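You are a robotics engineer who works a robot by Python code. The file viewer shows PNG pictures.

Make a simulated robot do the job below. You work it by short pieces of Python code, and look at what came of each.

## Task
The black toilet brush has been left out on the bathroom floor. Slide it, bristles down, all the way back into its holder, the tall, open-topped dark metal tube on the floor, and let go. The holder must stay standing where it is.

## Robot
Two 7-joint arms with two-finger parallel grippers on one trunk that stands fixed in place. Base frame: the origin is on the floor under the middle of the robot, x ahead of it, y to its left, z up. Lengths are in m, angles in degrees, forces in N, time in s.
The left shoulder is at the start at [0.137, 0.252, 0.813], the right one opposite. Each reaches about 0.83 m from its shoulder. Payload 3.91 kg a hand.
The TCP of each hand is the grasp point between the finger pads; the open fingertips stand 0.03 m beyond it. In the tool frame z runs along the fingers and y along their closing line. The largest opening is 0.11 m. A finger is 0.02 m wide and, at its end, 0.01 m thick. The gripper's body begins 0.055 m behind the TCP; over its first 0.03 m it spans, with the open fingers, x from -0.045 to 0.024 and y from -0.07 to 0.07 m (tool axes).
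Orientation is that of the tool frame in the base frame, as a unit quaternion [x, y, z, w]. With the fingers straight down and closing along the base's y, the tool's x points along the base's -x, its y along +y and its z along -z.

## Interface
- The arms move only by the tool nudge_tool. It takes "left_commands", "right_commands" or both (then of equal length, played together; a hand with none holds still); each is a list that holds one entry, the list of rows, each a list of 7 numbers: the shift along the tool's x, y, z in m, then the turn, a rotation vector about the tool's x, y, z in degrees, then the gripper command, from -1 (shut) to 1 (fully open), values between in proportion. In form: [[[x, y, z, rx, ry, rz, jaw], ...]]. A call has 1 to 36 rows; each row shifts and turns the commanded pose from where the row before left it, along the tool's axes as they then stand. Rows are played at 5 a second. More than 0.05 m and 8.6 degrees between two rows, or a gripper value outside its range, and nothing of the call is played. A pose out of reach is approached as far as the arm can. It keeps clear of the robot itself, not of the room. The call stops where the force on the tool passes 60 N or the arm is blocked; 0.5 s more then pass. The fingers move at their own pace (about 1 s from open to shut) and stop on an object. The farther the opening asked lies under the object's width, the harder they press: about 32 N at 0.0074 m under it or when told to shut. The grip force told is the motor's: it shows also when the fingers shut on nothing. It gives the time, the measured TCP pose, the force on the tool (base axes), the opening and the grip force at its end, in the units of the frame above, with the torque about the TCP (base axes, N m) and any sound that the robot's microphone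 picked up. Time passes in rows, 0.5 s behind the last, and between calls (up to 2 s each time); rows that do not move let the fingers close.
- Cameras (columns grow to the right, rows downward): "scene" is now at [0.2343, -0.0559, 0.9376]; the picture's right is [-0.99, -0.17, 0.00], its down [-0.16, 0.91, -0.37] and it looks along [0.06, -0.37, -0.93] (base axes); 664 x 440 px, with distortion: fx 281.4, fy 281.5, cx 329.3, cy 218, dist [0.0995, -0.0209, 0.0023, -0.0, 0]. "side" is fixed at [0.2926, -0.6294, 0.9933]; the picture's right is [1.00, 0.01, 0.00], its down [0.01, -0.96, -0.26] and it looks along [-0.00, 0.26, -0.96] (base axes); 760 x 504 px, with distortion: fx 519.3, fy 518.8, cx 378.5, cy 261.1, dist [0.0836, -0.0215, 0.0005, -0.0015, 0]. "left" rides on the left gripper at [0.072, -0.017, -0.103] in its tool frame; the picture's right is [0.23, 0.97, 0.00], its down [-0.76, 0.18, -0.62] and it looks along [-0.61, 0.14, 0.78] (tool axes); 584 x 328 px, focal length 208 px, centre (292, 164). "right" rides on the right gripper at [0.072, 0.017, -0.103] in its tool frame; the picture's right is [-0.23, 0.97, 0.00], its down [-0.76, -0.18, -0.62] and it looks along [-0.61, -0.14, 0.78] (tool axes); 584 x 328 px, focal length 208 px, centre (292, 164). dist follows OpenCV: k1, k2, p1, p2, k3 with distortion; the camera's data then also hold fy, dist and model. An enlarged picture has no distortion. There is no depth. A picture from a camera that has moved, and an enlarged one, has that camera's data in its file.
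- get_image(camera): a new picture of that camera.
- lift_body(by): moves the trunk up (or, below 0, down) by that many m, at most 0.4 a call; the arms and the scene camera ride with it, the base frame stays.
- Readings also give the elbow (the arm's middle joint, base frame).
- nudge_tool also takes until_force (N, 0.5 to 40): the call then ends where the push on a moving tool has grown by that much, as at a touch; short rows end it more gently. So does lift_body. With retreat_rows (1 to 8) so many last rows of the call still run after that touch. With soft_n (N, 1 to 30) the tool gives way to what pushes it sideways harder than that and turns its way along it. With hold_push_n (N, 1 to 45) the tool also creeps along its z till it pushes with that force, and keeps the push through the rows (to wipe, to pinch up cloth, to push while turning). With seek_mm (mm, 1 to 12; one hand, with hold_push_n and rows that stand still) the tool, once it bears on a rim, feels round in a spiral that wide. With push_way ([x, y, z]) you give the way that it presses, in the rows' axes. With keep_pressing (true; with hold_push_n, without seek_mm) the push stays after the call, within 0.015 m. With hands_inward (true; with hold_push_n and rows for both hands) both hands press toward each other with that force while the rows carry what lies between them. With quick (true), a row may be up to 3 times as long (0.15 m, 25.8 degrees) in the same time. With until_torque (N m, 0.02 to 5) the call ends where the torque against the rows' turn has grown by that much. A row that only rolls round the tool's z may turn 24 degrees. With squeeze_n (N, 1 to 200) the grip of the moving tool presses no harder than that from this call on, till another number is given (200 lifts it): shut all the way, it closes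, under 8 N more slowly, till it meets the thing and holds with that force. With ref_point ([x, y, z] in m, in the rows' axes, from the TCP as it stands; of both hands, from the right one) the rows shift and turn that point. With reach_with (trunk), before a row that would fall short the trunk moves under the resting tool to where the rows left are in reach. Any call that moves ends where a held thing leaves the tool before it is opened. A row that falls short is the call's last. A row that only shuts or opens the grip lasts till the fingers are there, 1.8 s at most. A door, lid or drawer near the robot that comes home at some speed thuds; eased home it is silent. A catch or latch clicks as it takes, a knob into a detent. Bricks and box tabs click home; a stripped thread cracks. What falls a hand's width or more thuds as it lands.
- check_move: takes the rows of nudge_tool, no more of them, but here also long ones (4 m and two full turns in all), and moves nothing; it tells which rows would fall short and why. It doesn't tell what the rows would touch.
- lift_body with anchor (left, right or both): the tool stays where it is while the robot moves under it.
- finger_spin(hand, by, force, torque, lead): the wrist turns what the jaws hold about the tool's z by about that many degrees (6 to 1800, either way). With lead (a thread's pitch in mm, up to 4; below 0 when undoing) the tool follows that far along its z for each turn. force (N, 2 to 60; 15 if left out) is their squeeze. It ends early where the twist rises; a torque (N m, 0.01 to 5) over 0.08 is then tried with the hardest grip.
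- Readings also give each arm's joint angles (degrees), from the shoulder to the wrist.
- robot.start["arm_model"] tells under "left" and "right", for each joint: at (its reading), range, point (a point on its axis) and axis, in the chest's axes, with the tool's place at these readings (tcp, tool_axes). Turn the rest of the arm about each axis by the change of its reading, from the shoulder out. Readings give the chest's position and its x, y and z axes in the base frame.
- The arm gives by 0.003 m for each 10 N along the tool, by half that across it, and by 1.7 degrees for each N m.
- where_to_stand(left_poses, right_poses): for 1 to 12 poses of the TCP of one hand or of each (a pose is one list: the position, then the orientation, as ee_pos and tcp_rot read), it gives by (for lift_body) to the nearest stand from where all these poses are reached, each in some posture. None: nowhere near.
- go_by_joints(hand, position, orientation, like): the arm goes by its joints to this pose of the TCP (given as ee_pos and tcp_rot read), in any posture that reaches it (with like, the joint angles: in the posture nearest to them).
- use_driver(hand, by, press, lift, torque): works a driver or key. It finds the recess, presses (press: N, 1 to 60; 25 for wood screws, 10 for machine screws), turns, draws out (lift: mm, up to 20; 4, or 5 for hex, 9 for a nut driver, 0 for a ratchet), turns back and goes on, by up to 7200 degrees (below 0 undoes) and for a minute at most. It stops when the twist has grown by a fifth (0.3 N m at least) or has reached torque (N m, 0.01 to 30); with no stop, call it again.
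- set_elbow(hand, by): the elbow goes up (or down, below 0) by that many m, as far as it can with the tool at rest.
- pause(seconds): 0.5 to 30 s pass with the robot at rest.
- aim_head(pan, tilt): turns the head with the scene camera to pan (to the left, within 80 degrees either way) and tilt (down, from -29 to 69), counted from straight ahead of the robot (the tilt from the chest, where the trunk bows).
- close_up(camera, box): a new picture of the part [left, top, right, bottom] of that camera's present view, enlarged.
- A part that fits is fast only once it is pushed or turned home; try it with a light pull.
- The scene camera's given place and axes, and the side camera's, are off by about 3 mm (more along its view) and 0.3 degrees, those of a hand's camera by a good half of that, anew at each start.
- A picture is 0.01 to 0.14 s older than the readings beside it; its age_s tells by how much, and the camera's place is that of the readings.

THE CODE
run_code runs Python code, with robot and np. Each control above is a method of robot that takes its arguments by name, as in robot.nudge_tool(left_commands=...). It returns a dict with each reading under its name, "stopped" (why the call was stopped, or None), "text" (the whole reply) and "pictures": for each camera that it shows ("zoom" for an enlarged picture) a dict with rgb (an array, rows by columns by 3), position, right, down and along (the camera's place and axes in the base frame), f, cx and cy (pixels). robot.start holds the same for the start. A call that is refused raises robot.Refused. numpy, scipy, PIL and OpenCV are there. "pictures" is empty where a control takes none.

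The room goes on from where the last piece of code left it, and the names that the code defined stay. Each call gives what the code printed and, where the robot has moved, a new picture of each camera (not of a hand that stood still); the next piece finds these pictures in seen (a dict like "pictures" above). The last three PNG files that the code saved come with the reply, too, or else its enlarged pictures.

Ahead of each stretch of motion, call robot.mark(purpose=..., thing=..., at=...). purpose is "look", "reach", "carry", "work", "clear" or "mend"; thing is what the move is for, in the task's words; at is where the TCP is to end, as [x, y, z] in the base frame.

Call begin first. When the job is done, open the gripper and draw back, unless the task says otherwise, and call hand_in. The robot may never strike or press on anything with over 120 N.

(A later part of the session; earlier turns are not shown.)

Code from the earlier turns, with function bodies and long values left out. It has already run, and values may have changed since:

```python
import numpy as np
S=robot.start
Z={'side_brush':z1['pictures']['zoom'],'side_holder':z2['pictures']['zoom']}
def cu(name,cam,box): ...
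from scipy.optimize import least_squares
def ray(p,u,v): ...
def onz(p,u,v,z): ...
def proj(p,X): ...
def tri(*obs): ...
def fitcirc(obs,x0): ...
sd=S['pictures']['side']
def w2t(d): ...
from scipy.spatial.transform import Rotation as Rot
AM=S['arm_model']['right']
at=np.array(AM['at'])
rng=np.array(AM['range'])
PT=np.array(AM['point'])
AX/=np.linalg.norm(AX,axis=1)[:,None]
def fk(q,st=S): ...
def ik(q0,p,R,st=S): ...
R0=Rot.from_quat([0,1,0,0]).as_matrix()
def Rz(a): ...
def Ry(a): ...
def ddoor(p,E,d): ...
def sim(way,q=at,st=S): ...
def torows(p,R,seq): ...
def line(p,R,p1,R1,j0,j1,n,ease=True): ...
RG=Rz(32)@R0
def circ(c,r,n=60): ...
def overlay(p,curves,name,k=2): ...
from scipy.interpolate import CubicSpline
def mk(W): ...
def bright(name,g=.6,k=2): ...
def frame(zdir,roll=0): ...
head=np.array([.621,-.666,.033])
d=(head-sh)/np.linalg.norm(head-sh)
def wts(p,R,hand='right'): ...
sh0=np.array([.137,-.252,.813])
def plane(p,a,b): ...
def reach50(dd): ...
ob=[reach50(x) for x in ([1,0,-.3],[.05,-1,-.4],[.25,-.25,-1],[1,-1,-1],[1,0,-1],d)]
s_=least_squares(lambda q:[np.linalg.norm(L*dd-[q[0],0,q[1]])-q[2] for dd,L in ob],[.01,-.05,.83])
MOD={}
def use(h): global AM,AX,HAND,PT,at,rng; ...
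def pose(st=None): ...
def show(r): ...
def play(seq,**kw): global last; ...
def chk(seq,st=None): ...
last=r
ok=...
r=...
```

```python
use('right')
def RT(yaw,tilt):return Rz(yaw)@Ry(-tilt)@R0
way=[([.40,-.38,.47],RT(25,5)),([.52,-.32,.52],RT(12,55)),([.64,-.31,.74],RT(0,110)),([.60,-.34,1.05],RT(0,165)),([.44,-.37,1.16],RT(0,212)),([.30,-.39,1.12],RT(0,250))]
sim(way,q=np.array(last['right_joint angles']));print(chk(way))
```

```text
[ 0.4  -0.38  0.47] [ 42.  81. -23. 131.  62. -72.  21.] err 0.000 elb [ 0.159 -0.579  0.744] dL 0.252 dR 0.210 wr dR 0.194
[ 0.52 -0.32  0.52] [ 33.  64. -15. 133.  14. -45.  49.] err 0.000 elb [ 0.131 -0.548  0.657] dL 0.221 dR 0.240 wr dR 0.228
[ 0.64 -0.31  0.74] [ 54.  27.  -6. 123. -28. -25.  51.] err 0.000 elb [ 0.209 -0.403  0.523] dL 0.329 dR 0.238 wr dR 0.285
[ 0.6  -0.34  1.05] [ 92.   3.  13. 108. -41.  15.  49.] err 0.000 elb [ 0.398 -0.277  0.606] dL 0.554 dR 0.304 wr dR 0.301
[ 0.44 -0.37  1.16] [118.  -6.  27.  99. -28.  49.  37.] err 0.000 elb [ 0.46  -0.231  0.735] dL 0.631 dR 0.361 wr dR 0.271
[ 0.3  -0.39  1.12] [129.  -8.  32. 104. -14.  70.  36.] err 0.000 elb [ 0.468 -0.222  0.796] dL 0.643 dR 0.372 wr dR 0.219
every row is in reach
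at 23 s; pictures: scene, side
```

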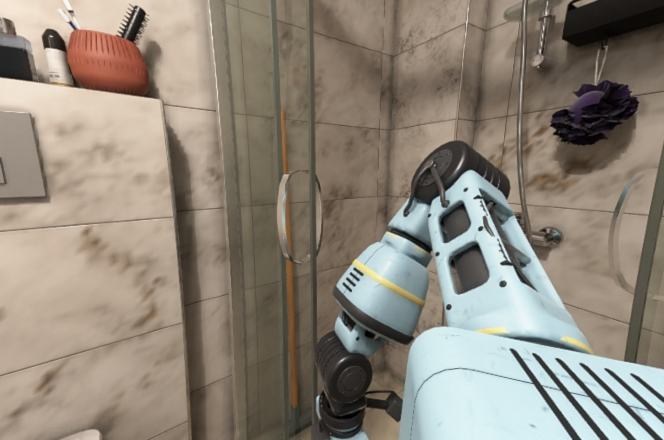

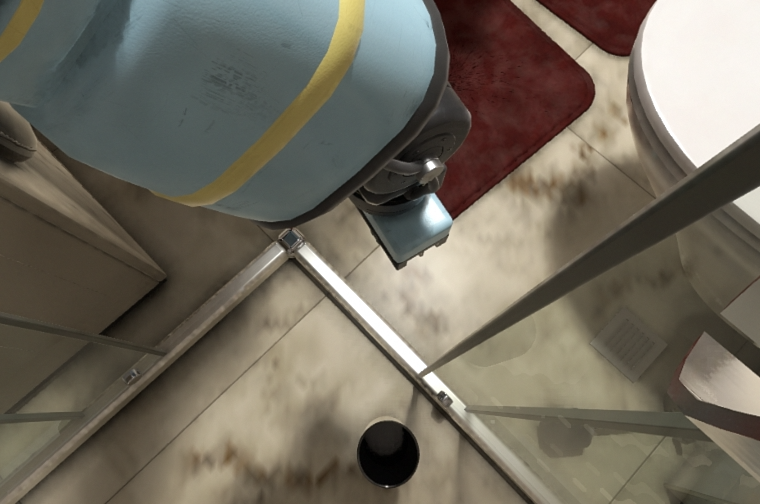

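```python
from scipy.spatial.transform import RotationSpline
def path(way,j0,j1,vp=.04,vr=7.5,st=None):
    p,R=pose(st);Ps=np.array([p]+[np.array(w[0],float) for w in way]);Rs=Rot.from_matrix([R]+[w[1] for w in way])
    seg=np.maximum(np.linalg.norm(np.diff(Ps,axis=0),axis=1)/vp,np.degrees((Rs[1:]*Rs[:-1].inv()).magnitude())/vr)
    s=np.r_[0,np.cumsum(seg)];cs=CubicSpline(s,Ps,bc_type='natural');rs=RotationSpline(s,Rs)
    t=np.linspace(0,s[-1],400);P_=cs(t);R_=rs(t)
    c=np.r_[0,np.cumsum(np.maximum(np.linalg.norm(np.diff(P_,axis=0),axis=1)/vp,np.degrees((R_[1:]*R_[:-1].inv()).magnitude())/vr))]
    n=2
    while True:
        i=np.arange(n);w=np.minimum(1,np.minimum(i+1,n-i)/3.)
        if w.sum()>=c[-1]:break
        n+=1
    tt=np.interp(np.cumsum(w)/w.sum()*c[-1],c,t)
    return [(cs(a),rs(a).as_matrix(),j0+(j1-j0)*(k+1)/n) for k,a in enumerate(tt)]
robot.mark(purpose='look',thing='black toilet brush',at=way[1][0])
seq=path(way[:2],-1,1,vp=.03);print(len(seq));r=play(seq)
Z['r6']=robot.get_image(camera='right')['pictures']['right']
```

```text
15
stopped None
time 26.9
right_ee_pos [0.5189, -0.321, 0.5213]
right_tcp_rot [-0.092, 0.882, 0.046, 0.461]
right_contact_force [0.2, -0.3, 1.1]
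right_ft_torque [0.0, 0.01, -0.02]
right_grip_width 0.1102
right_finger_force 0.1
right_joint angles [31.3, 62.8, -12.9, 133.4, 14.2, -45.2, 47.5]
right_elbow [0.1255, -0.5449, 0.656]
chest position [0.1222, -0.0009, 0.8269]
trunk travel left (down, up) [-0.084, 0.43]
["right joints allow a turn about the tool's z of: [190.0, -250.0]"]
at 27 s; pictures: scene, right, side
```

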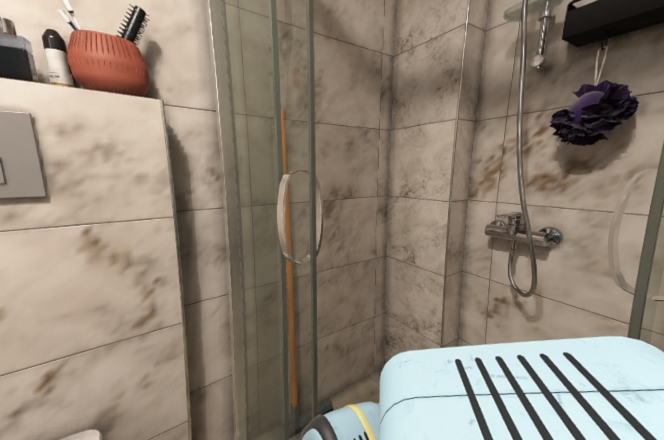

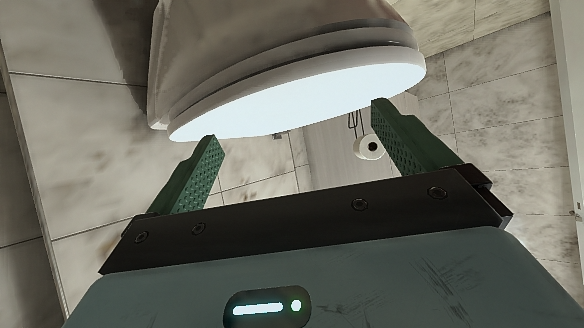

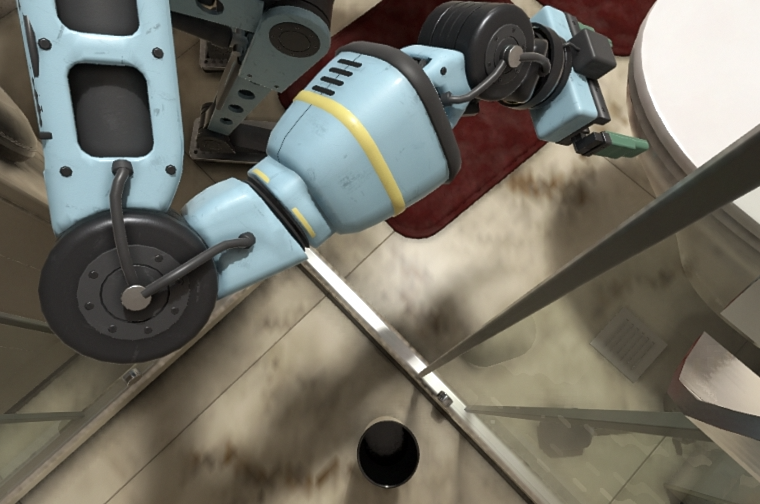

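```python
robot.mark(purpose='look',thing='something to reach the brush with',at=way[-1][0])
seq=path(way[2:],1,1);print(len(seq));r=play(seq)
Z['look6']=robot.get_image(camera='right')['pictures']['right'];bright('look6',.7)
```

```text
29
stopped None
time 33.1
right_ee_pos [0.3027, -0.3913, 1.1191]
right_tcp_rot [0.0, -0.573, 0.0, 0.819]
right_contact_force [-0.1, -1.1, -0.3]
right_ft_torque [0.02, -0.01, 0.02]
right_grip_width 0.1102
right_finger_force 0.0
right_joint angles [127.6, -6.5, 31.3, 104.0, -12.6, 69.4, 34.3]
right_elbow [0.4706, -0.2298, 0.7947]
chest position [0.1221, -0.0009, 0.8271]
trunk travel left (down, up) [-0.084, 0.43]
["right joints allow a turn about the tool's z of: [200.0, -40.0]"]
at 33 s; pictures: scene, right, side, look6.png
```

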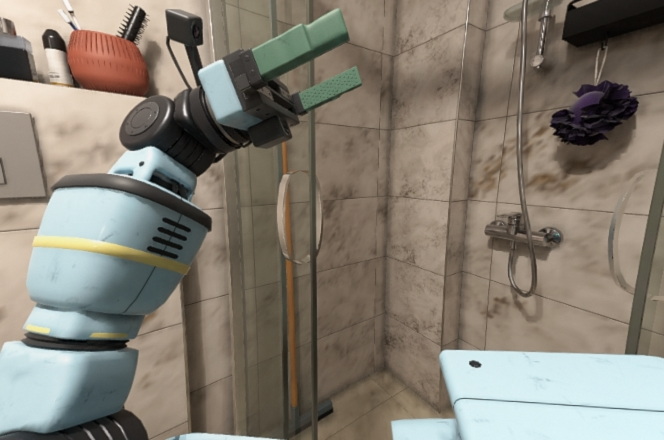

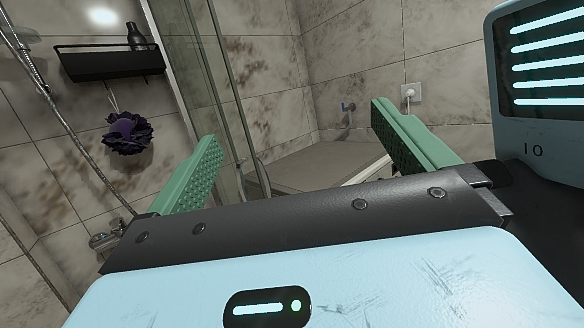

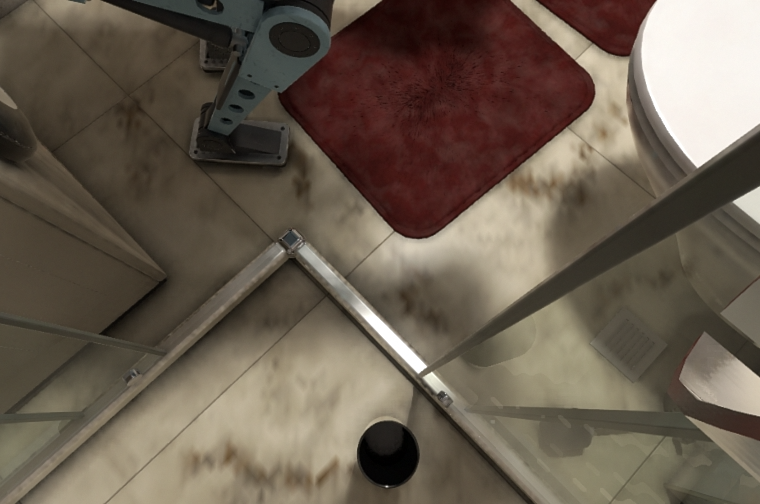

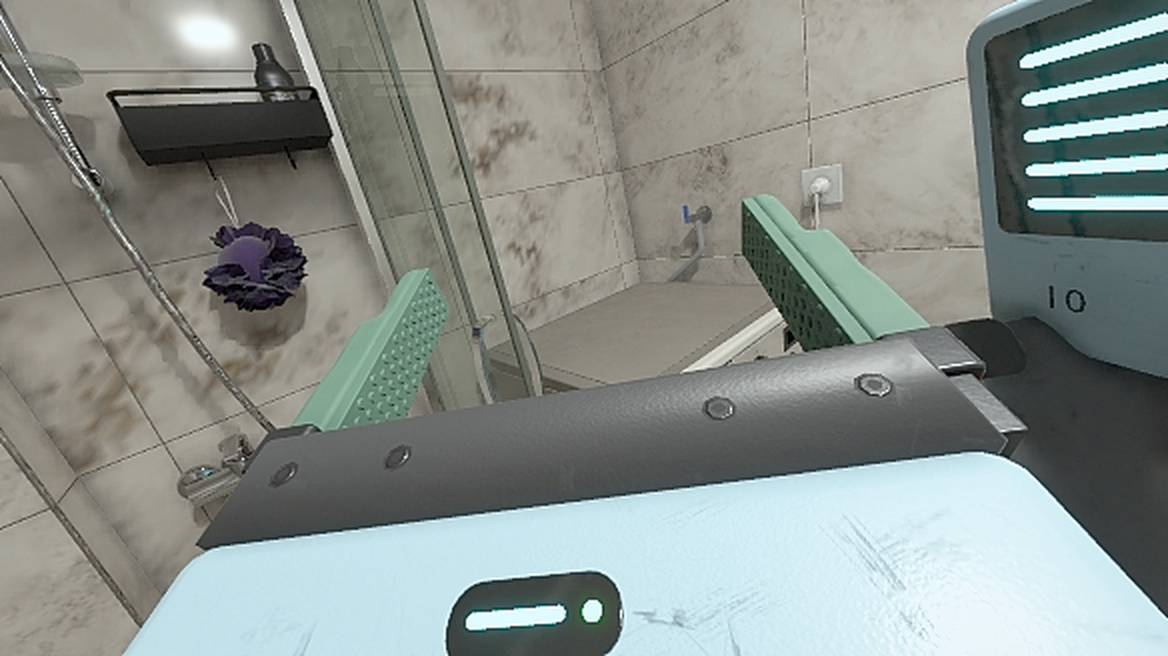

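```python
L6=Z['look6'];L4=Z['look4']
for n,a,b in [('loofah',(126,132),(594,111)),('hook',(105,82),(606,42)),('caddy corner',(74,82),(578,46)),('tap',(100,240),(549,237)),('rail end',(47,91),(537,62))]:
    X,e=tri((L6,*a),(L4,*b));print(n,np.round(X,3),np.round(e,3),[round(np.linalg.norm(X-s_),3) for s_ in ([.02,-.252,1.257],[.05,-.252,1.15])])
def onplane(p,u,v,P0,n):
    o,dd=ray(p,u,v);n=np.array(n);return o+dd*((np.array(P0)-o)@n)/(dd@n)
Xh=tri((L6,105,82),(L4,606,42))[0]
Xb=onplane(L6,135,35,Xh,[.72,.69,0]);print('bottle',Xb,np.linalg.norm(Xb-[.02,-.252,1.257]))
Xr=onplane(L4,135,22,[.793+.036,-.758-.035,0],[.72,-.69,0]);print('hairbrush',Xr,np.linalg.norm(Xr-[.05,-.252,1.15]))
cu('mat_edge','side',[370,190,470,250]);bright('mat_edge',.7,1.5)
cu('loof','right',[40,10,200,170]);bright('loof',.7,2)
```

```text
loofah [-0.292 -1.055  1.161] [0.002 0.002] [np.float64(0.866), np.float64(0.872)]
hook [-0.283 -1.041  1.328] [0.004 0.004] [np.float64(0.848), np.float64(0.875)]
caddy corner [-0.273 -1.139  1.352] [0. 0.] [np.float64(0.939), np.float64(0.966)]
tap [-0.522 -1.698  0.645] [0.044 0.044] [np.float64(1.661), np.float64(1.635)]
rail end [-0.177 -1.134  1.321] [0.001 0.001] [np.float64(0.906), np.float64(0.927)]
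bottle [-0.38042828 -0.93981134  1.47221217] 0.8244656031889823
hairbrush [ 0.84640819 -0.77483493  1.3566997 ] 0.9748574949479555
mat_edge {'position': array([ 0.2926, -0.6294,  0.9933]), 'right': array([1.    , 0.0059, 0.    ]), 'down': array([ 0.0057, -0.9649, -0.2625]), 'along': array([-0.0015,  0.2625, -0.9649]), 'f': 3953.2, 'cx': 64.5, 'cy': 564.8, 'age_s': 0.096, 'rgb': (505, 760, 3)}
loof {'position': array([ 0.4229, -0.3762,  1.1515]), 'right': array([-0.0754,  0.9742, -0.2126]), 'down': array([ 0.3231, -0.1779, -0.9295]), 'along': array([-0.9434, -0.1388, -0.3014]), 'f': 427.5, 'cx': 598.6, 'cy': 315.7, 'age_s': 0.023, 'rgb': (328, 584, 3)}
at 33 s; pictures: mat_edge.png, loof.png
```

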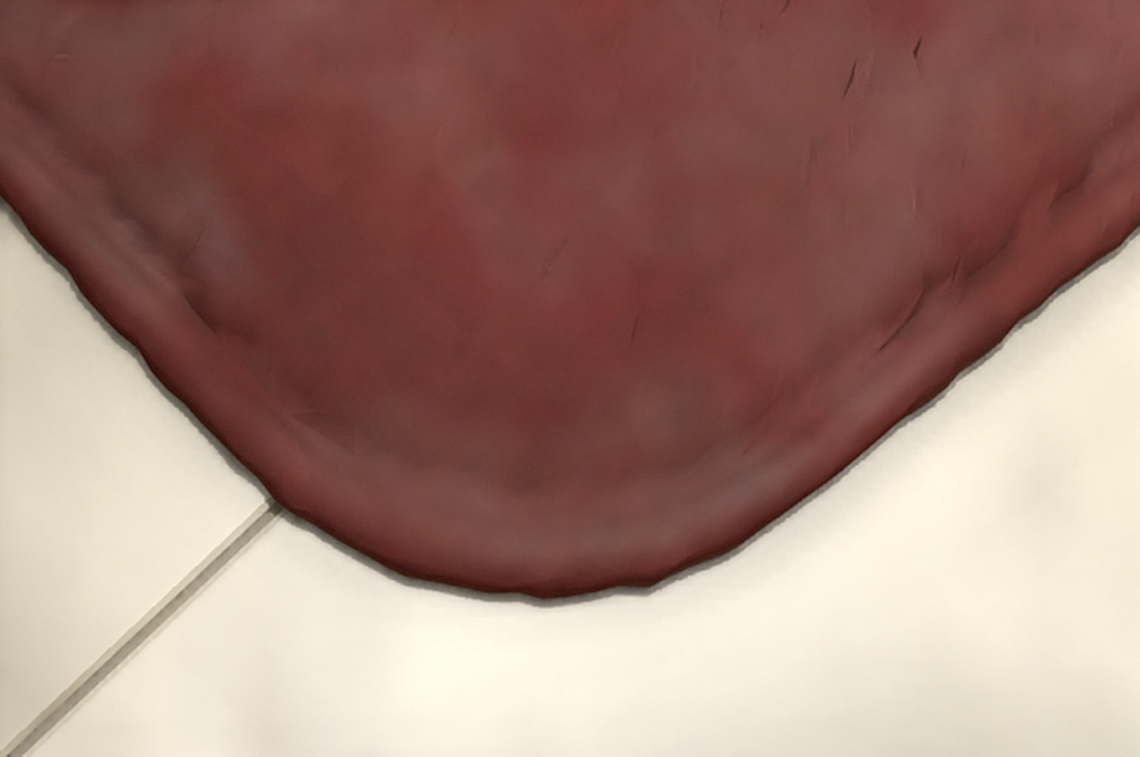

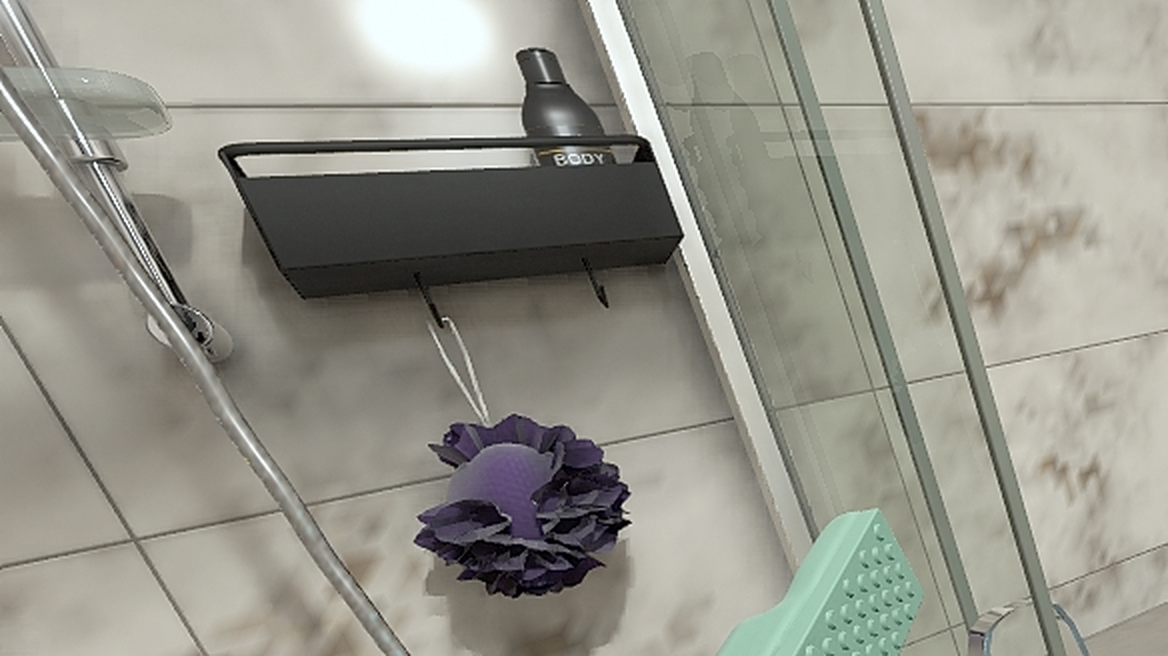

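```python
w=[([.14,-.42,1.15],RT(0,288))]
sim(w,q=np.array(last['right_joint angles']));t=chk(w);print(t)
if t.startswith('every'):
    robot.mark(purpose='look',thing='room behind the robot',at=w[-1][0])
    r=play(path(w,1,1,vp=.03))
    Z['look7']=robot.get_image(camera='right')['pictures']['right'];bright('look7',.6)
```

```text
[ 0.14 -0.42  1.15] [159.  -1.  31.  97.  -4.  79.  31.] err 0.000 elb [ 0.432 -0.261  0.968] dL 0.591 dR 0.325 wr dR 0.167
every row is in reach
stopped None
time 35.2
right_ee_pos [0.1388, -0.4195, 1.1502]
right_tcp_rot [-0.001, 0.81, 0.001, -0.586]
right_contact_force [0.1, -0.7, 0.4]
right_ft_torque [0.02, -0.01, 0.02]
right_grip_width 0.1102
right_finger_force 0.1
right_joint angles [159.4, -1.3, 31.1, 97.6, -4.1, 78.4, 31.5]
right_elbow [0.4325, -0.2607, 0.9686]
chest position [0.1222, -0.0009, 0.827]
trunk travel left (down, up) [-0.084, 0.43]
["right joints allow a turn about the tool's z of: [200.0, -220.0]"]
at 35 s; pictures: scene, right, side, look7.png
```

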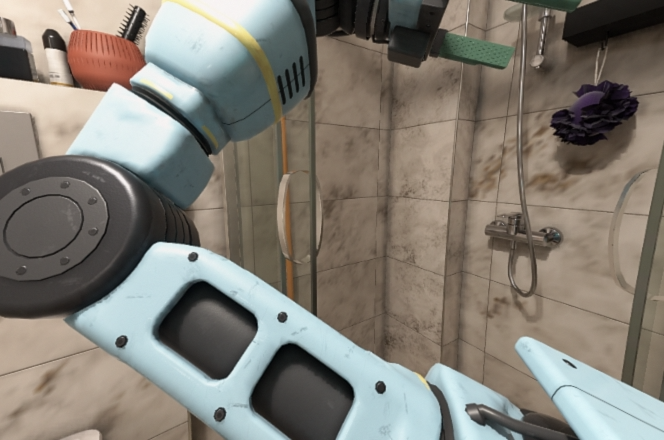

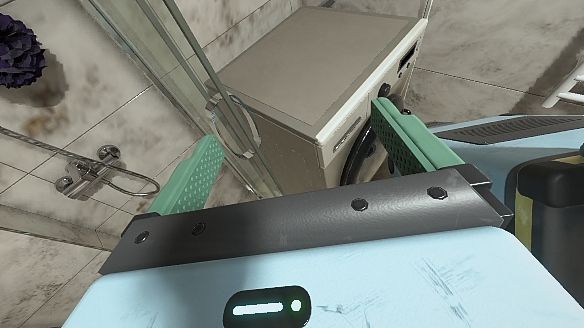

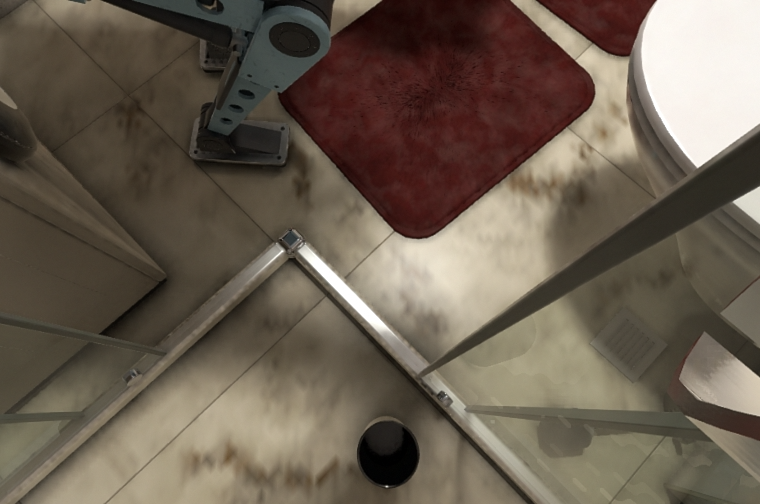

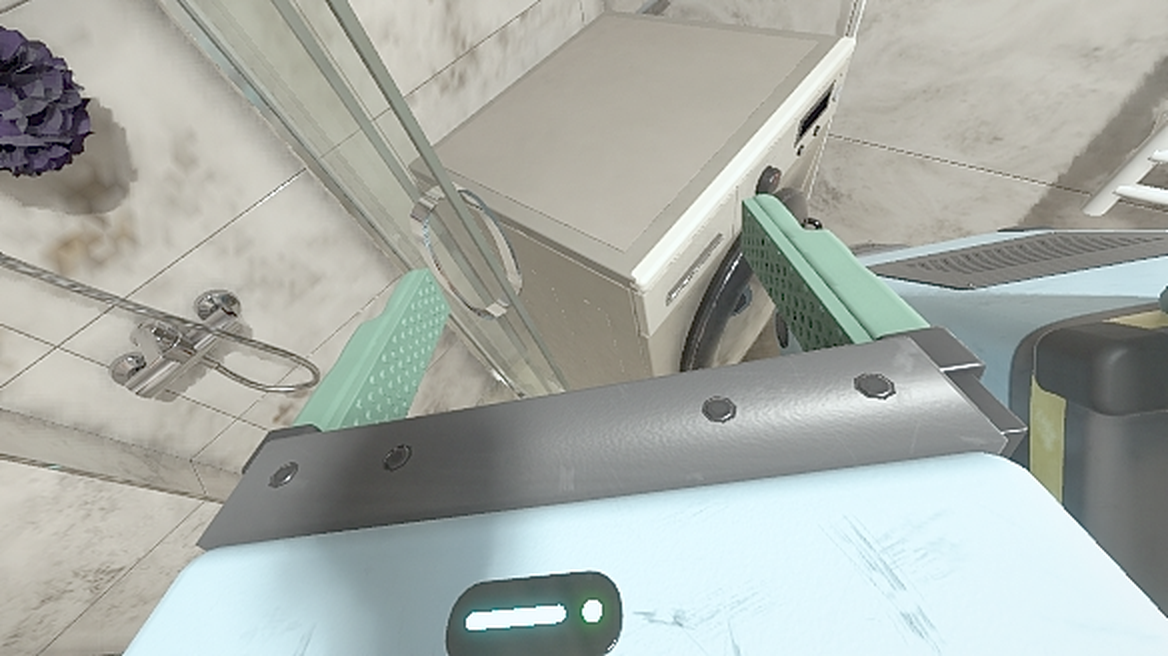

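```python
p_,R_=pose();r=play([(p_,R_,-.8)])
cu('hip','right',[310,70,480,200]);bright('hip',.7)
```

```text
stopped None
time 36.3
right_ee_pos [0.1387, -0.4195, 1.1502]
right_tcp_rot [-0.001, 0.81, 0.001, -0.586]
right_contact_force [0.1, 0.2, -0.1]
right_ft_torque [0.03, 0.0, 0.01]
right_grip_width 0.0109
right_finger_force 0.2
right_joint angles [159.4, -1.3, 31.1, 97.6, -4.0, 78.4, 31.5]
right_elbow [0.4325, -0.2607, 0.9686]
chest position [0.1221, -0.0009, 0.827]
trunk travel left (down, up) [-0.084, 0.43]
["right joints allow a turn about the tool's z of: [200.0, -220.0]"]
hip {'position': array([ 0.2152, -0.4024,  1.2511]), 'right': array([ 0.0704,  0.9747, -0.2121]), 'down': array([ 0.8305, -0.175 , -0.5289]), 'along': array([-0.5527, -0.1389, -0.8218]), 'f': 526.1, 'cx': 32.1, 'cy': 237.2, 'age_s': 0.029, 'rgb': (328, 584, 3)}
at 36 s; pictures: scene, right, side, hip.png
```

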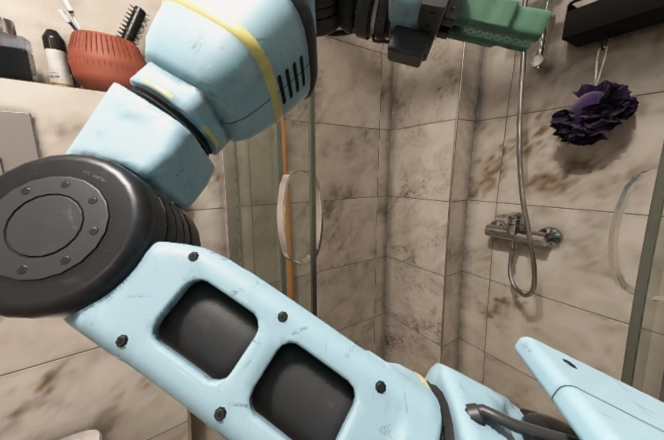

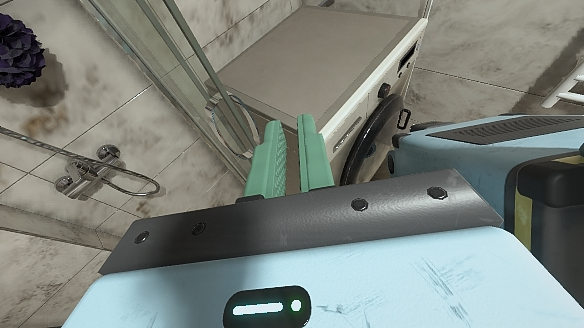

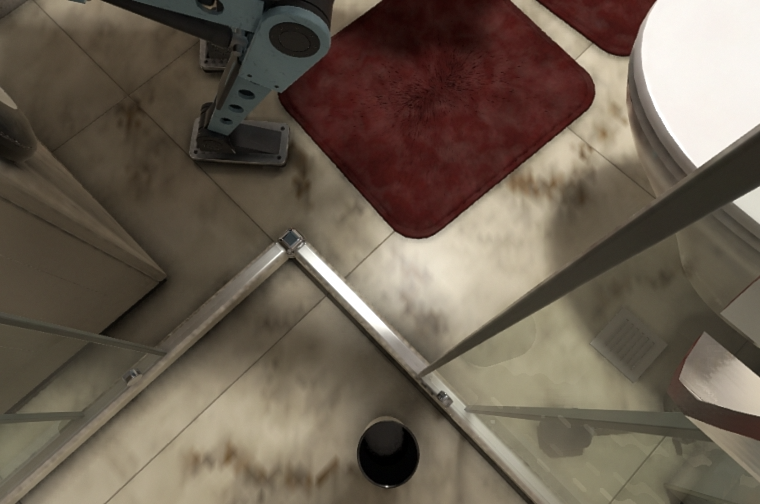

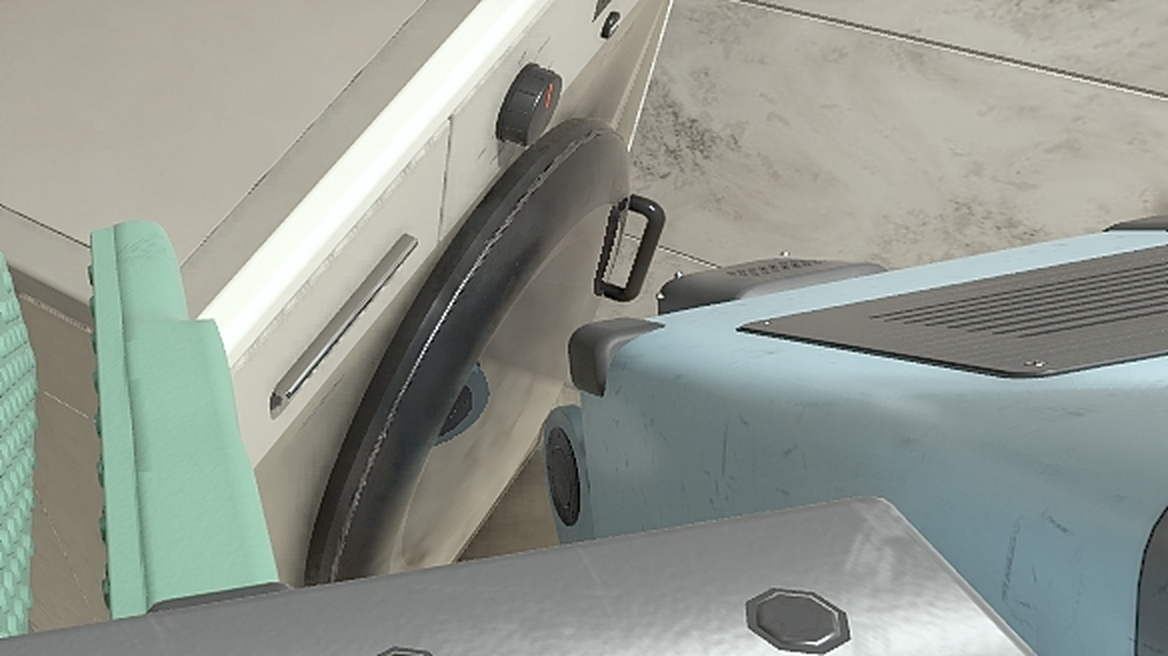

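```python
C1=onz(Z['look7'],320,140,.85);C2=onz(Z['look7'],427,20,.85);Cf=onz(sd,166,277,0);print('washer',C1,C2,Cf)
nW=np.array([.72,.69,0])
for y in (-.15,-.17,-.2):
    X=onplane(Z['hip'],278,207,[0,y,0],[0,1,0]);print('hip rear',np.round(X,3),round((X-Cf)@nW,3))
sd2=robot.get_image(camera='side')['pictures']['side']
print('mat',[np.round(onz(sd2,u,v,.005)[:2],3).tolist() for u,v in [(414,238),(392,226),(438,229),(588,108),(595,90),(279,100),(285,112),(513,0),(380,0)]])
print('mat far',[np.round(onz(Z['look2'],u,v,.005)[:2],3).tolist() for u,v in [(268,310),(280,294),(390,275),(408,284)]])
print('foot',[np.round(onz(sd2,u,v,.01)[:2],3).tolist() for u,v in [(287,166),(291,123)]])
L5=Z['look5']
print('box floor',onz(L5,350,57,0),onz(L5,535,16,0));print('box top corner',tri((L5,325,142),(Z['look2'],143,268)))
```

```text
washer [-0.10954254 -0.39627717  0.85      ] [-0.51517431  0.01186981  0.85      ] [-0.12042983 -0.39348876  0.        ]
hip rear [-0.223 -0.15   0.563] 0.094
hip rear [-0.188 -0.17   0.618] 0.105
hip rear [-0.136 -0.2    0.699] 0.122
mat [[0.362, -0.312], [0.318, -0.287], [0.41, -0.293], [0.73, -0.024], [0.749, 0.019], [0.077, -0.006], [0.091, -0.034], [0.588, 0.245], [0.291, 0.246]]
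mat far [[0.424, 0.348], [0.486, 0.345], [0.737, 0.048], [0.738, -0.018]]
foot [[0.102, -0.16], [0.106, -0.063]]
box floor [0.27959441 0.61085719 0.        ] [0.01979958 0.36565762 0.        ]
box top corner (array([0.32170854, 0.60729537, 0.2602109 ]), [np.float64(0.0027767413990537563), np.float64(0.002776741399053873)])
at 36 s; pictures: none, as the robot has not moved
```

```python
back1=[([.30,-.39,1.13],RT(0,250)),([.44,-.37,1.16],RT(0,212)),([.60,-.34,1.05],RT(0,165)),([.64,-.31,.74],RT(0,110))]
back2=[([.52,-.32,.52],RT(-5,62)),([.46,-.38,.38],RT(-25,35)),([.45,-.44,.28],RT(-42,18))]
sim(back1+back2,q=np.array(last['right_joint angles']));t=chk(back1+back2);print(t)
if t.startswith('every'):
    robot.mark(purpose='mend',thing='black toilet brush',at=back2[-1][0])
    r=play(path(back1,-.8,-.8))
    if not r['stopped']: r=play(path(back2,-.8,1,vp=.035))
```

```text
[ 0.3  -0.39  1.13] [129.  -7.  31. 103. -13.  69.  34.] err 0.000 elb [ 0.469 -0.23   0.801] dL 0.639 dR 0.364 wr dR 0.219
[ 0.44 -0.37  1.16] [117.  -5.  25.  99. -26.  48.  35.] err 0.000 elb [ 0.46  -0.237  0.732] dL 0.628 dR 0.355 wr dR 0.271
[ 0.6  -0.34  1.05] [ 92.   4.  12. 108. -39.  14.  47.] err 0.000 elb [ 0.397 -0.28   0.606] dL 0.552 dR 0.301 wr dR 0.301
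[ 0.64 -0.31  0.74] [ 54.  28.  -7. 123. -29. -26.  53.] err 0.000 elb [ 0.21  -0.407  0.525] dL 0.328 dR 0.236 wr dR 0.285
[ 0.52 -0.32  0.52] [ 30.  42. -11. 135.  -7. -57.  49.] err 0.000 elb [ 0.096 -0.471  0.562] dL 0.199 dR 0.294 wr dR 0.275
[ 0.46 -0.38  0.38] [ 27.  38.  -9. 121.   3. -70.  55.] err 0.000 elb [ 0.076 -0.452  0.551] dL 0.188 dR 0.319 wr dR 0.246
[ 0.45 -0.44  0.28] [ 34.  34.  -7.  97.  17. -70.  56.] err 0.000 elb [ 0.109 -0.436  0.534] dL 0.224 dR 0.297 wr dR 0.183
every row is in reach
stopped None
time 42.2
right_ee_pos [0.6375, -0.3119, 0.7405]
right_tcp_rot [-0.001, 0.576, -0.002, 0.818]
right_contact_force [0.3, 0.1, 0.0]
right_ft_torque [0.03, -0.03, 0.02]
right_grip_width 0.0109
right_finger_force 0.0
right_joint angles [53.5, 28.0, -5.9, 124.0, -27.1, -25.7, 50.9]
right_elbow [0.2055, -0.4058, 0.525]
chest position [0.1222, -0.0009, 0.8267]
trunk travel left (down, up) [-0.084, 0.43]
["right joints allow a turn about the tool's z of: [190.0, -280.0]"]
stopped None
time 46.3
right_ee_pos [0.4507, -0.4358, 0.2773]
right_tcp_rot [0.354, 0.922, -0.054, 0.146]
right_contact_force [0.3, 0.1, -0.3]
right_ft_torque [0.01, -0.04, 0.03]
right_grip_width 0.1101
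right_finger_force 0.1
right_joint angles [33.8, 32.7, -5.8, 97.1, 16.1, -69.9, 54.5]
right_elbow [0.1082, -0.4268, 0.5323]
chest position [0.1222, -0.0009, 0.8268]
trunk travel left (down, up) [-0.084, 0.43]
["right joints allow a turn about the tool's z of: [170.0, -280.0]"]
at 46 s; pictures: scene, right, side
```

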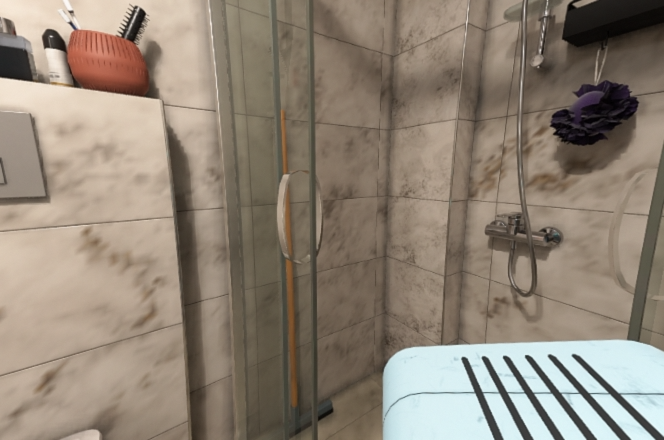

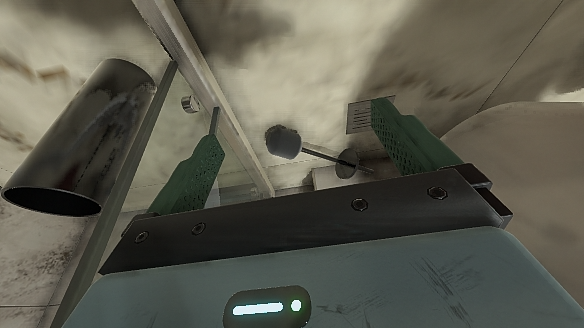

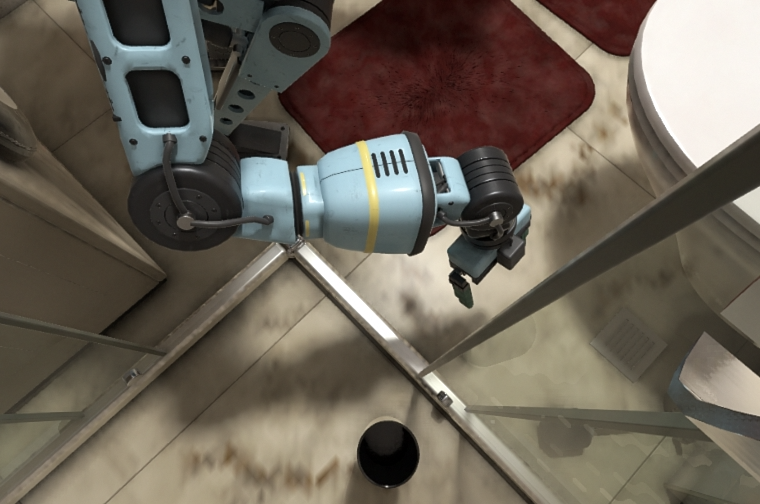

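```python
cu('b7','right',[240,100,400,200]);cu('h7','right',[0,50,170,230])
robot.mark(purpose='mend',thing='black toilet brush',at=[.45,-.436,.195])
last=robot.lift_body(by=-0.084,until_force=10);show(last);print(last['chest axes'],last['left_ee_pos'],last['left_elbow'])
shl=fk(np.array(last['right_joint angles']),last)[2][1];print('shoulder',shl,np.linalg.norm(head-shl))
cu('b8','right',[240,110,400,210]);bright('b7',.7);bright('b8',.7)
```

```text
b7 {'position': array([ 0.3868, -0.3568,  0.3533]), 'right': array([0.8121, 0.5788, 0.0744]), 'down': array([ 0.274 , -0.4908,  0.8271]), 'along': array([ 0.5152, -0.6512, -0.5571]), 'f': 684.0, 'cx': 200.2, 'cy': 209.9, 'age_s': 0.047, 'rgb': (328, 584, 3)}
h7 {'position': array([ 0.3868, -0.3568,  0.3533]), 'right': array([0.8121, 0.5788, 0.0744]), 'down': array([ 0.274 , -0.4908,  0.8271]), 'along': array([ 0.5152, -0.6512, -0.5571]), 'f': 380.0, 'cx': 532.1, 'cy': 207.7, 'age_s': 0.047, 'rgb': (328, 584, 3)}
stopped None
time 52.2
right_ee_pos [0.4523, -0.4389, 0.1924]
right_tcp_rot [0.353, 0.922, -0.055, 0.148]
right_contact_force [-0.4, 1.0, 0.0]
right_ft_torque [-0.03, 0.01, 0.01]
right_grip_width 0.1101
right_finger_force 0.1
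right_joint angles [32.9, 23.0, 3.6, 96.8, 10.9, -69.5, 44.2]
right_elbow [0.1056, -0.3826, 0.4394]
chest position [0.1405, -0.0001, 0.7566]
trunk travel left (down, up) [0.0, 0.514]
[]
[[0.675, 0.0, -0.7378], [0.0, 1.0, 0.0], [0.7378, 0.0, 0.675]] [0.4792, 0.2694, 0.3172] [0.1904, 0.2119, 0.4109]
shoulder [ 0.154    -0.2521    0.741844] 0.9443844695546407
b8 {'position': array([ 0.3884, -0.3569,  0.2704]), 'right': array([0.8099, 0.5818, 0.074 ]), 'down': array([ 0.2742, -0.4871,  0.8291]), 'along': array([ 0.5185, -0.6513, -0.5541]), 'f': 684.0, 'cx': 200.2, 'cy': 177.1, 'age_s': 0.044, 'rgb': (328, 584, 3)}
at 52 s; pictures: scene, right, left, side, h7.png, b7.png, b8.png
```

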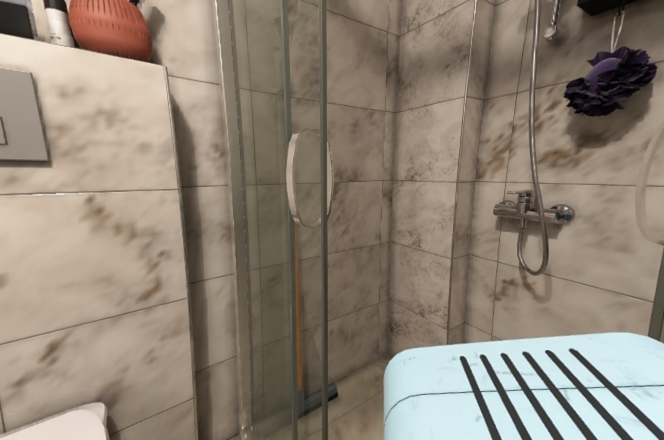

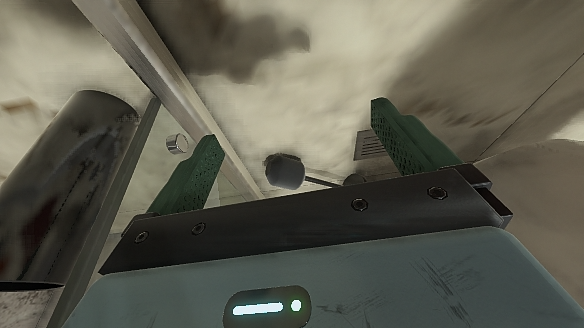

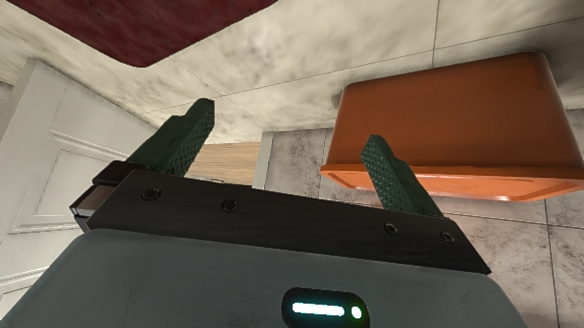

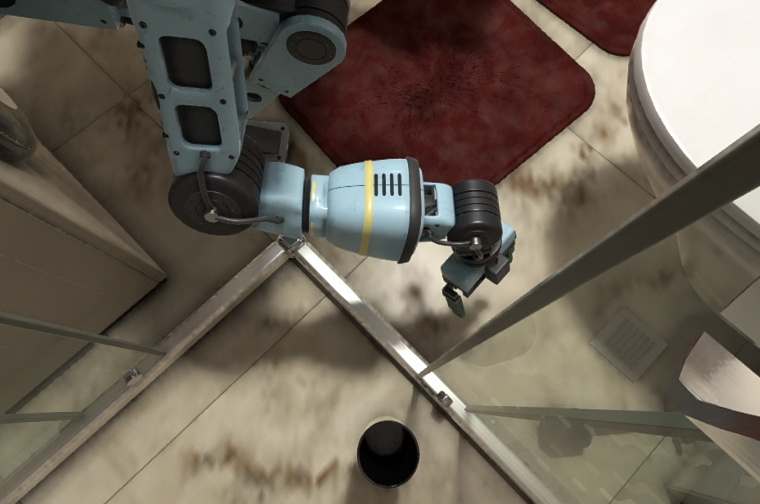

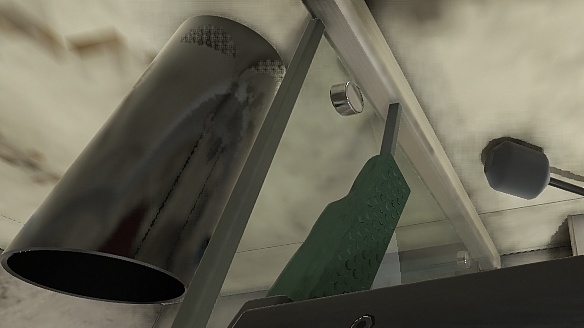

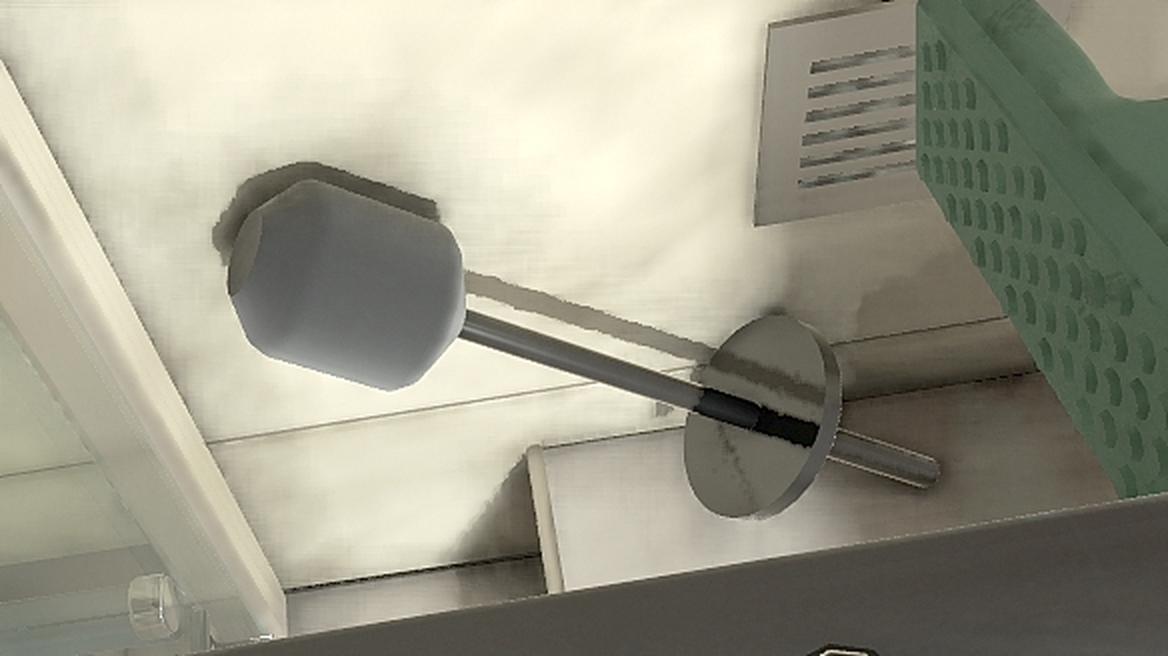

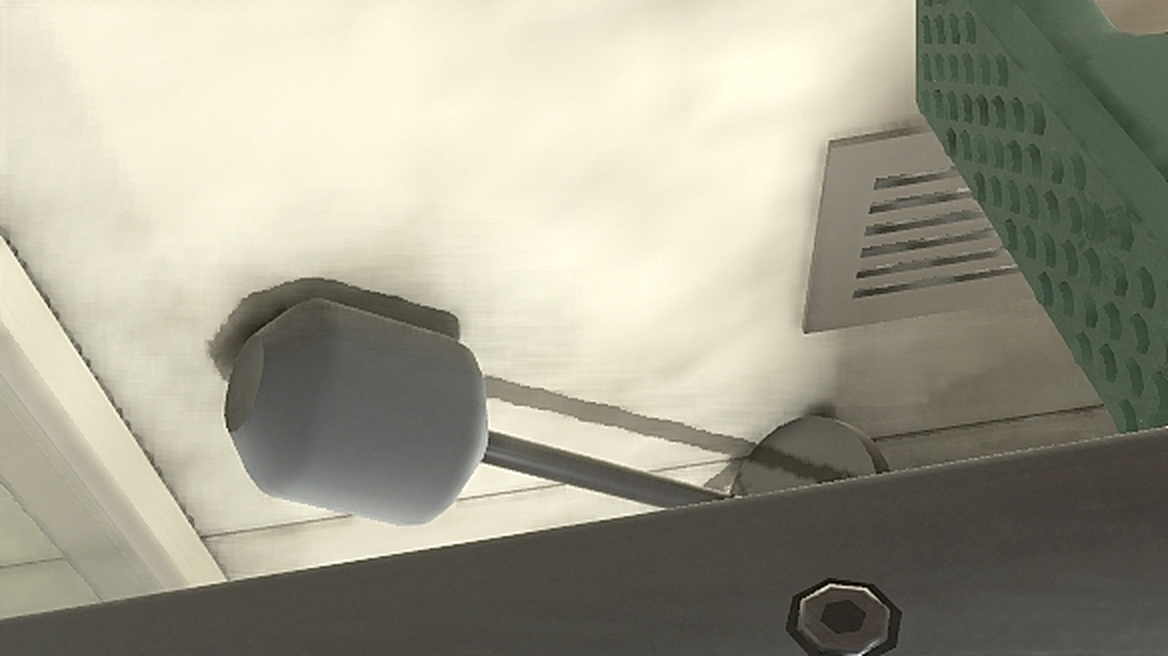

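```python
E,e=tri((Z['b7'],122.5,126.5),(Z['b8'],122.5,193),(Z['r4'],272,68));print('head end',E,e)
T,e=tri((Z['b7'],466,237),(Z['r4'],280.5,261));print('tip',T,e)
a=(T-E)/np.linalg.norm(T-E);print(a,np.linalg.norm(T-E))
def ringdist(c,r,s):
    v=s-c;ax=v@a;return np.hypot(ax,np.linalg.norm(v-ax*a)-r)
print('nearest',ringdist(E,.016,shl),ringdist(E+.018*a,.032,shl))
def reachnow(dd):
    dd=np.array(dd,float);dd/=np.linalg.norm(dd);lo,hi=.80,.92
    for _ in range(7):
        L=.5*(lo+hi);t=chk([(shl+L*dd,frame(dd))])
        if t.startswith('every'):lo=L
        else:hi=L
    return lo
print(reachnow(head-shl),reachnow([.3,-.2,-1]),reachnow([1,0,0]))
```

```text
head end [ 0.57404575 -0.66923026  0.03759039] [np.float64(0.0023309740679408053), np.float64(0.00011083627241929606), np.float64(0.0024382749034143132)]
tip [ 0.90768474 -0.63198831  0.04743299] [np.float64(0.0007858376292788162), np.float64(0.0007858376292786866)]
[0.99340086 0.11088685 0.02930607] 0.3358553470055785
nearest 0.9052313137165662 0.8977348909165245
0.8356250000000001 0.8346875 0.8346875
at 52 s; pictures: scene, side
```

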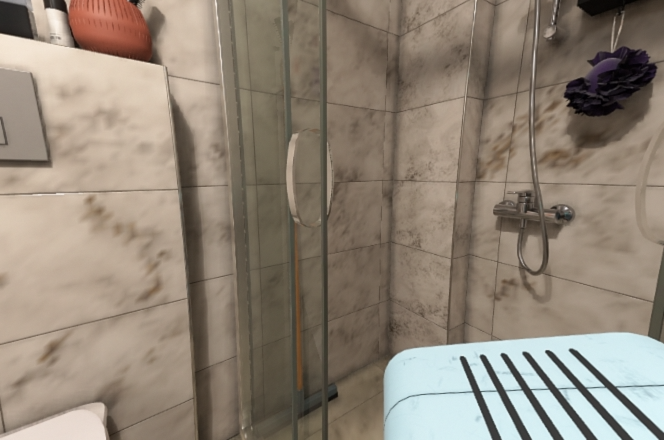

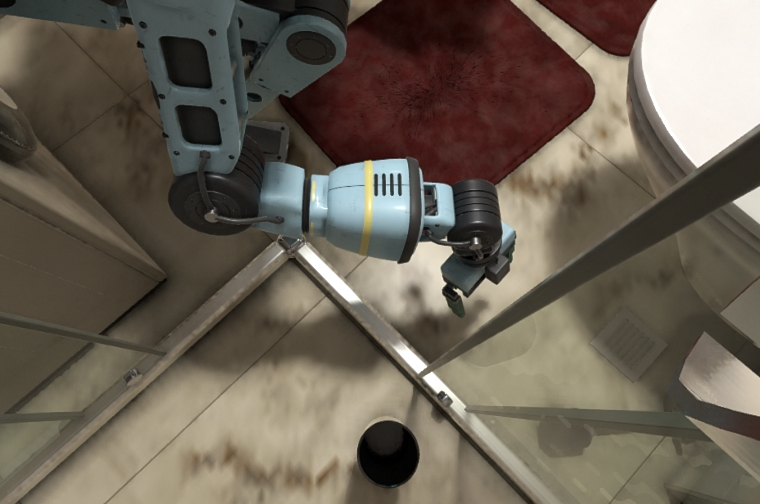

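```python
import re
def reachup(dd,by):
    dd=np.array(dd,float);dd/=np.linalg.norm(dd);lo,hi=.80,1.0
    for _ in range(8):
        L=.5*(lo+hi);t=chk([([.6,-.3,.7],RT(0,90)),(shl+L*dd,frame(dd))])
        m=re.search(r'trunk moved by ([+-]?[\d.]+)',t)
        if t.startswith('every') or 'another posture' in t or (m and float(m.group(1))<=by+1e-6):lo=L
        else:hi=L
    return dd,lo
for by in (.05,.1):
    ob=[reachup(x,by) for x in ([1,0,.6],[.05,-1,.6],[.25,-.25,1],[1,-1,1])]
    s_=least_squares(lambda q:[np.linalg.norm(L*dd-[q[0],0,q[1]])-q[2] for dd,L in ob],[.01,.05,.83]);print(by,shl+[s_.x[0],0,s_.x[1]],s_.x,s_.fun)
```

```text
0.05 [ 0.14735262 -0.2521      0.66194823] [-0.00664738 -0.07989577  0.89586098] [-0.00292935 -0.00108668 -0.00071129  0.00472732]
0.1 [ 0.13262657 -0.2521      0.72466415] [-0.02137343 -0.01717985  0.8829709 ] [-0.00267146 -0.000977   -0.00062771  0.00427616]
at 52 s; pictures: scene, side
```

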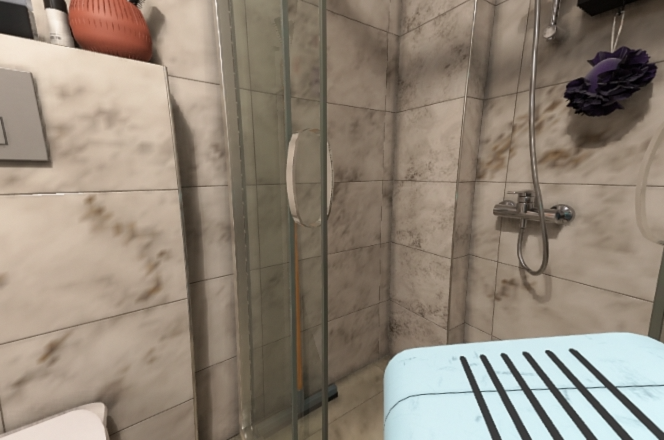

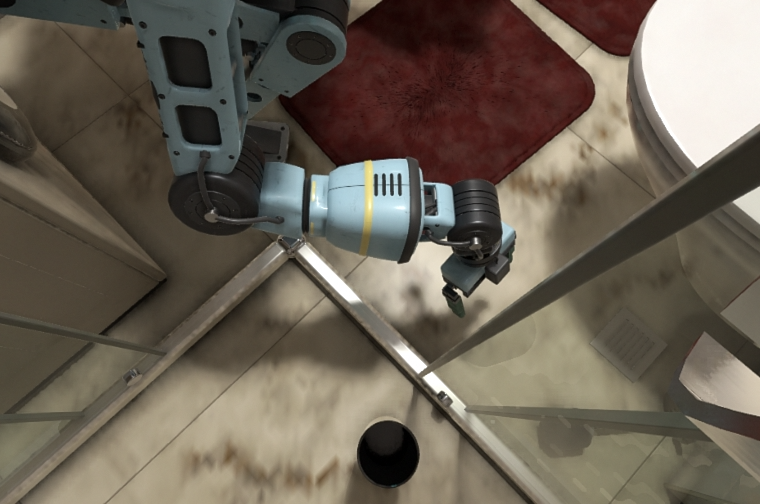

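```python
for x in ([1,0,.6],[1,-1,1]):
    print(x,[round(reachup(x,by)[1],4) for by in (0,.05,.1,.15)])
cu('legs','side',[0,0,300,200]);bright('legs',.6,1.5)
```

```text
[1, 0, 0.6] [0.8336, 0.8438, 0.8531, 0.8578]
[1, -1, 1] [0.8328, 0.8484, 0.8648, 0.8789]
legs {'position': array([ 0.2926, -0.6294,  0.9933]), 'right': array([1.    , 0.0059, 0.    ]), 'down': array([ 0.0057, -0.9649, -0.2625]), 'along': array([-0.0015,  0.2625, -0.9649]), 'f': 1328.5, 'cx': 943.7, 'cy': 655.3, 'age_s': 0.117, 'rgb': (505, 760, 3)}
at 52 s; pictures: scene, side, legs.png
```

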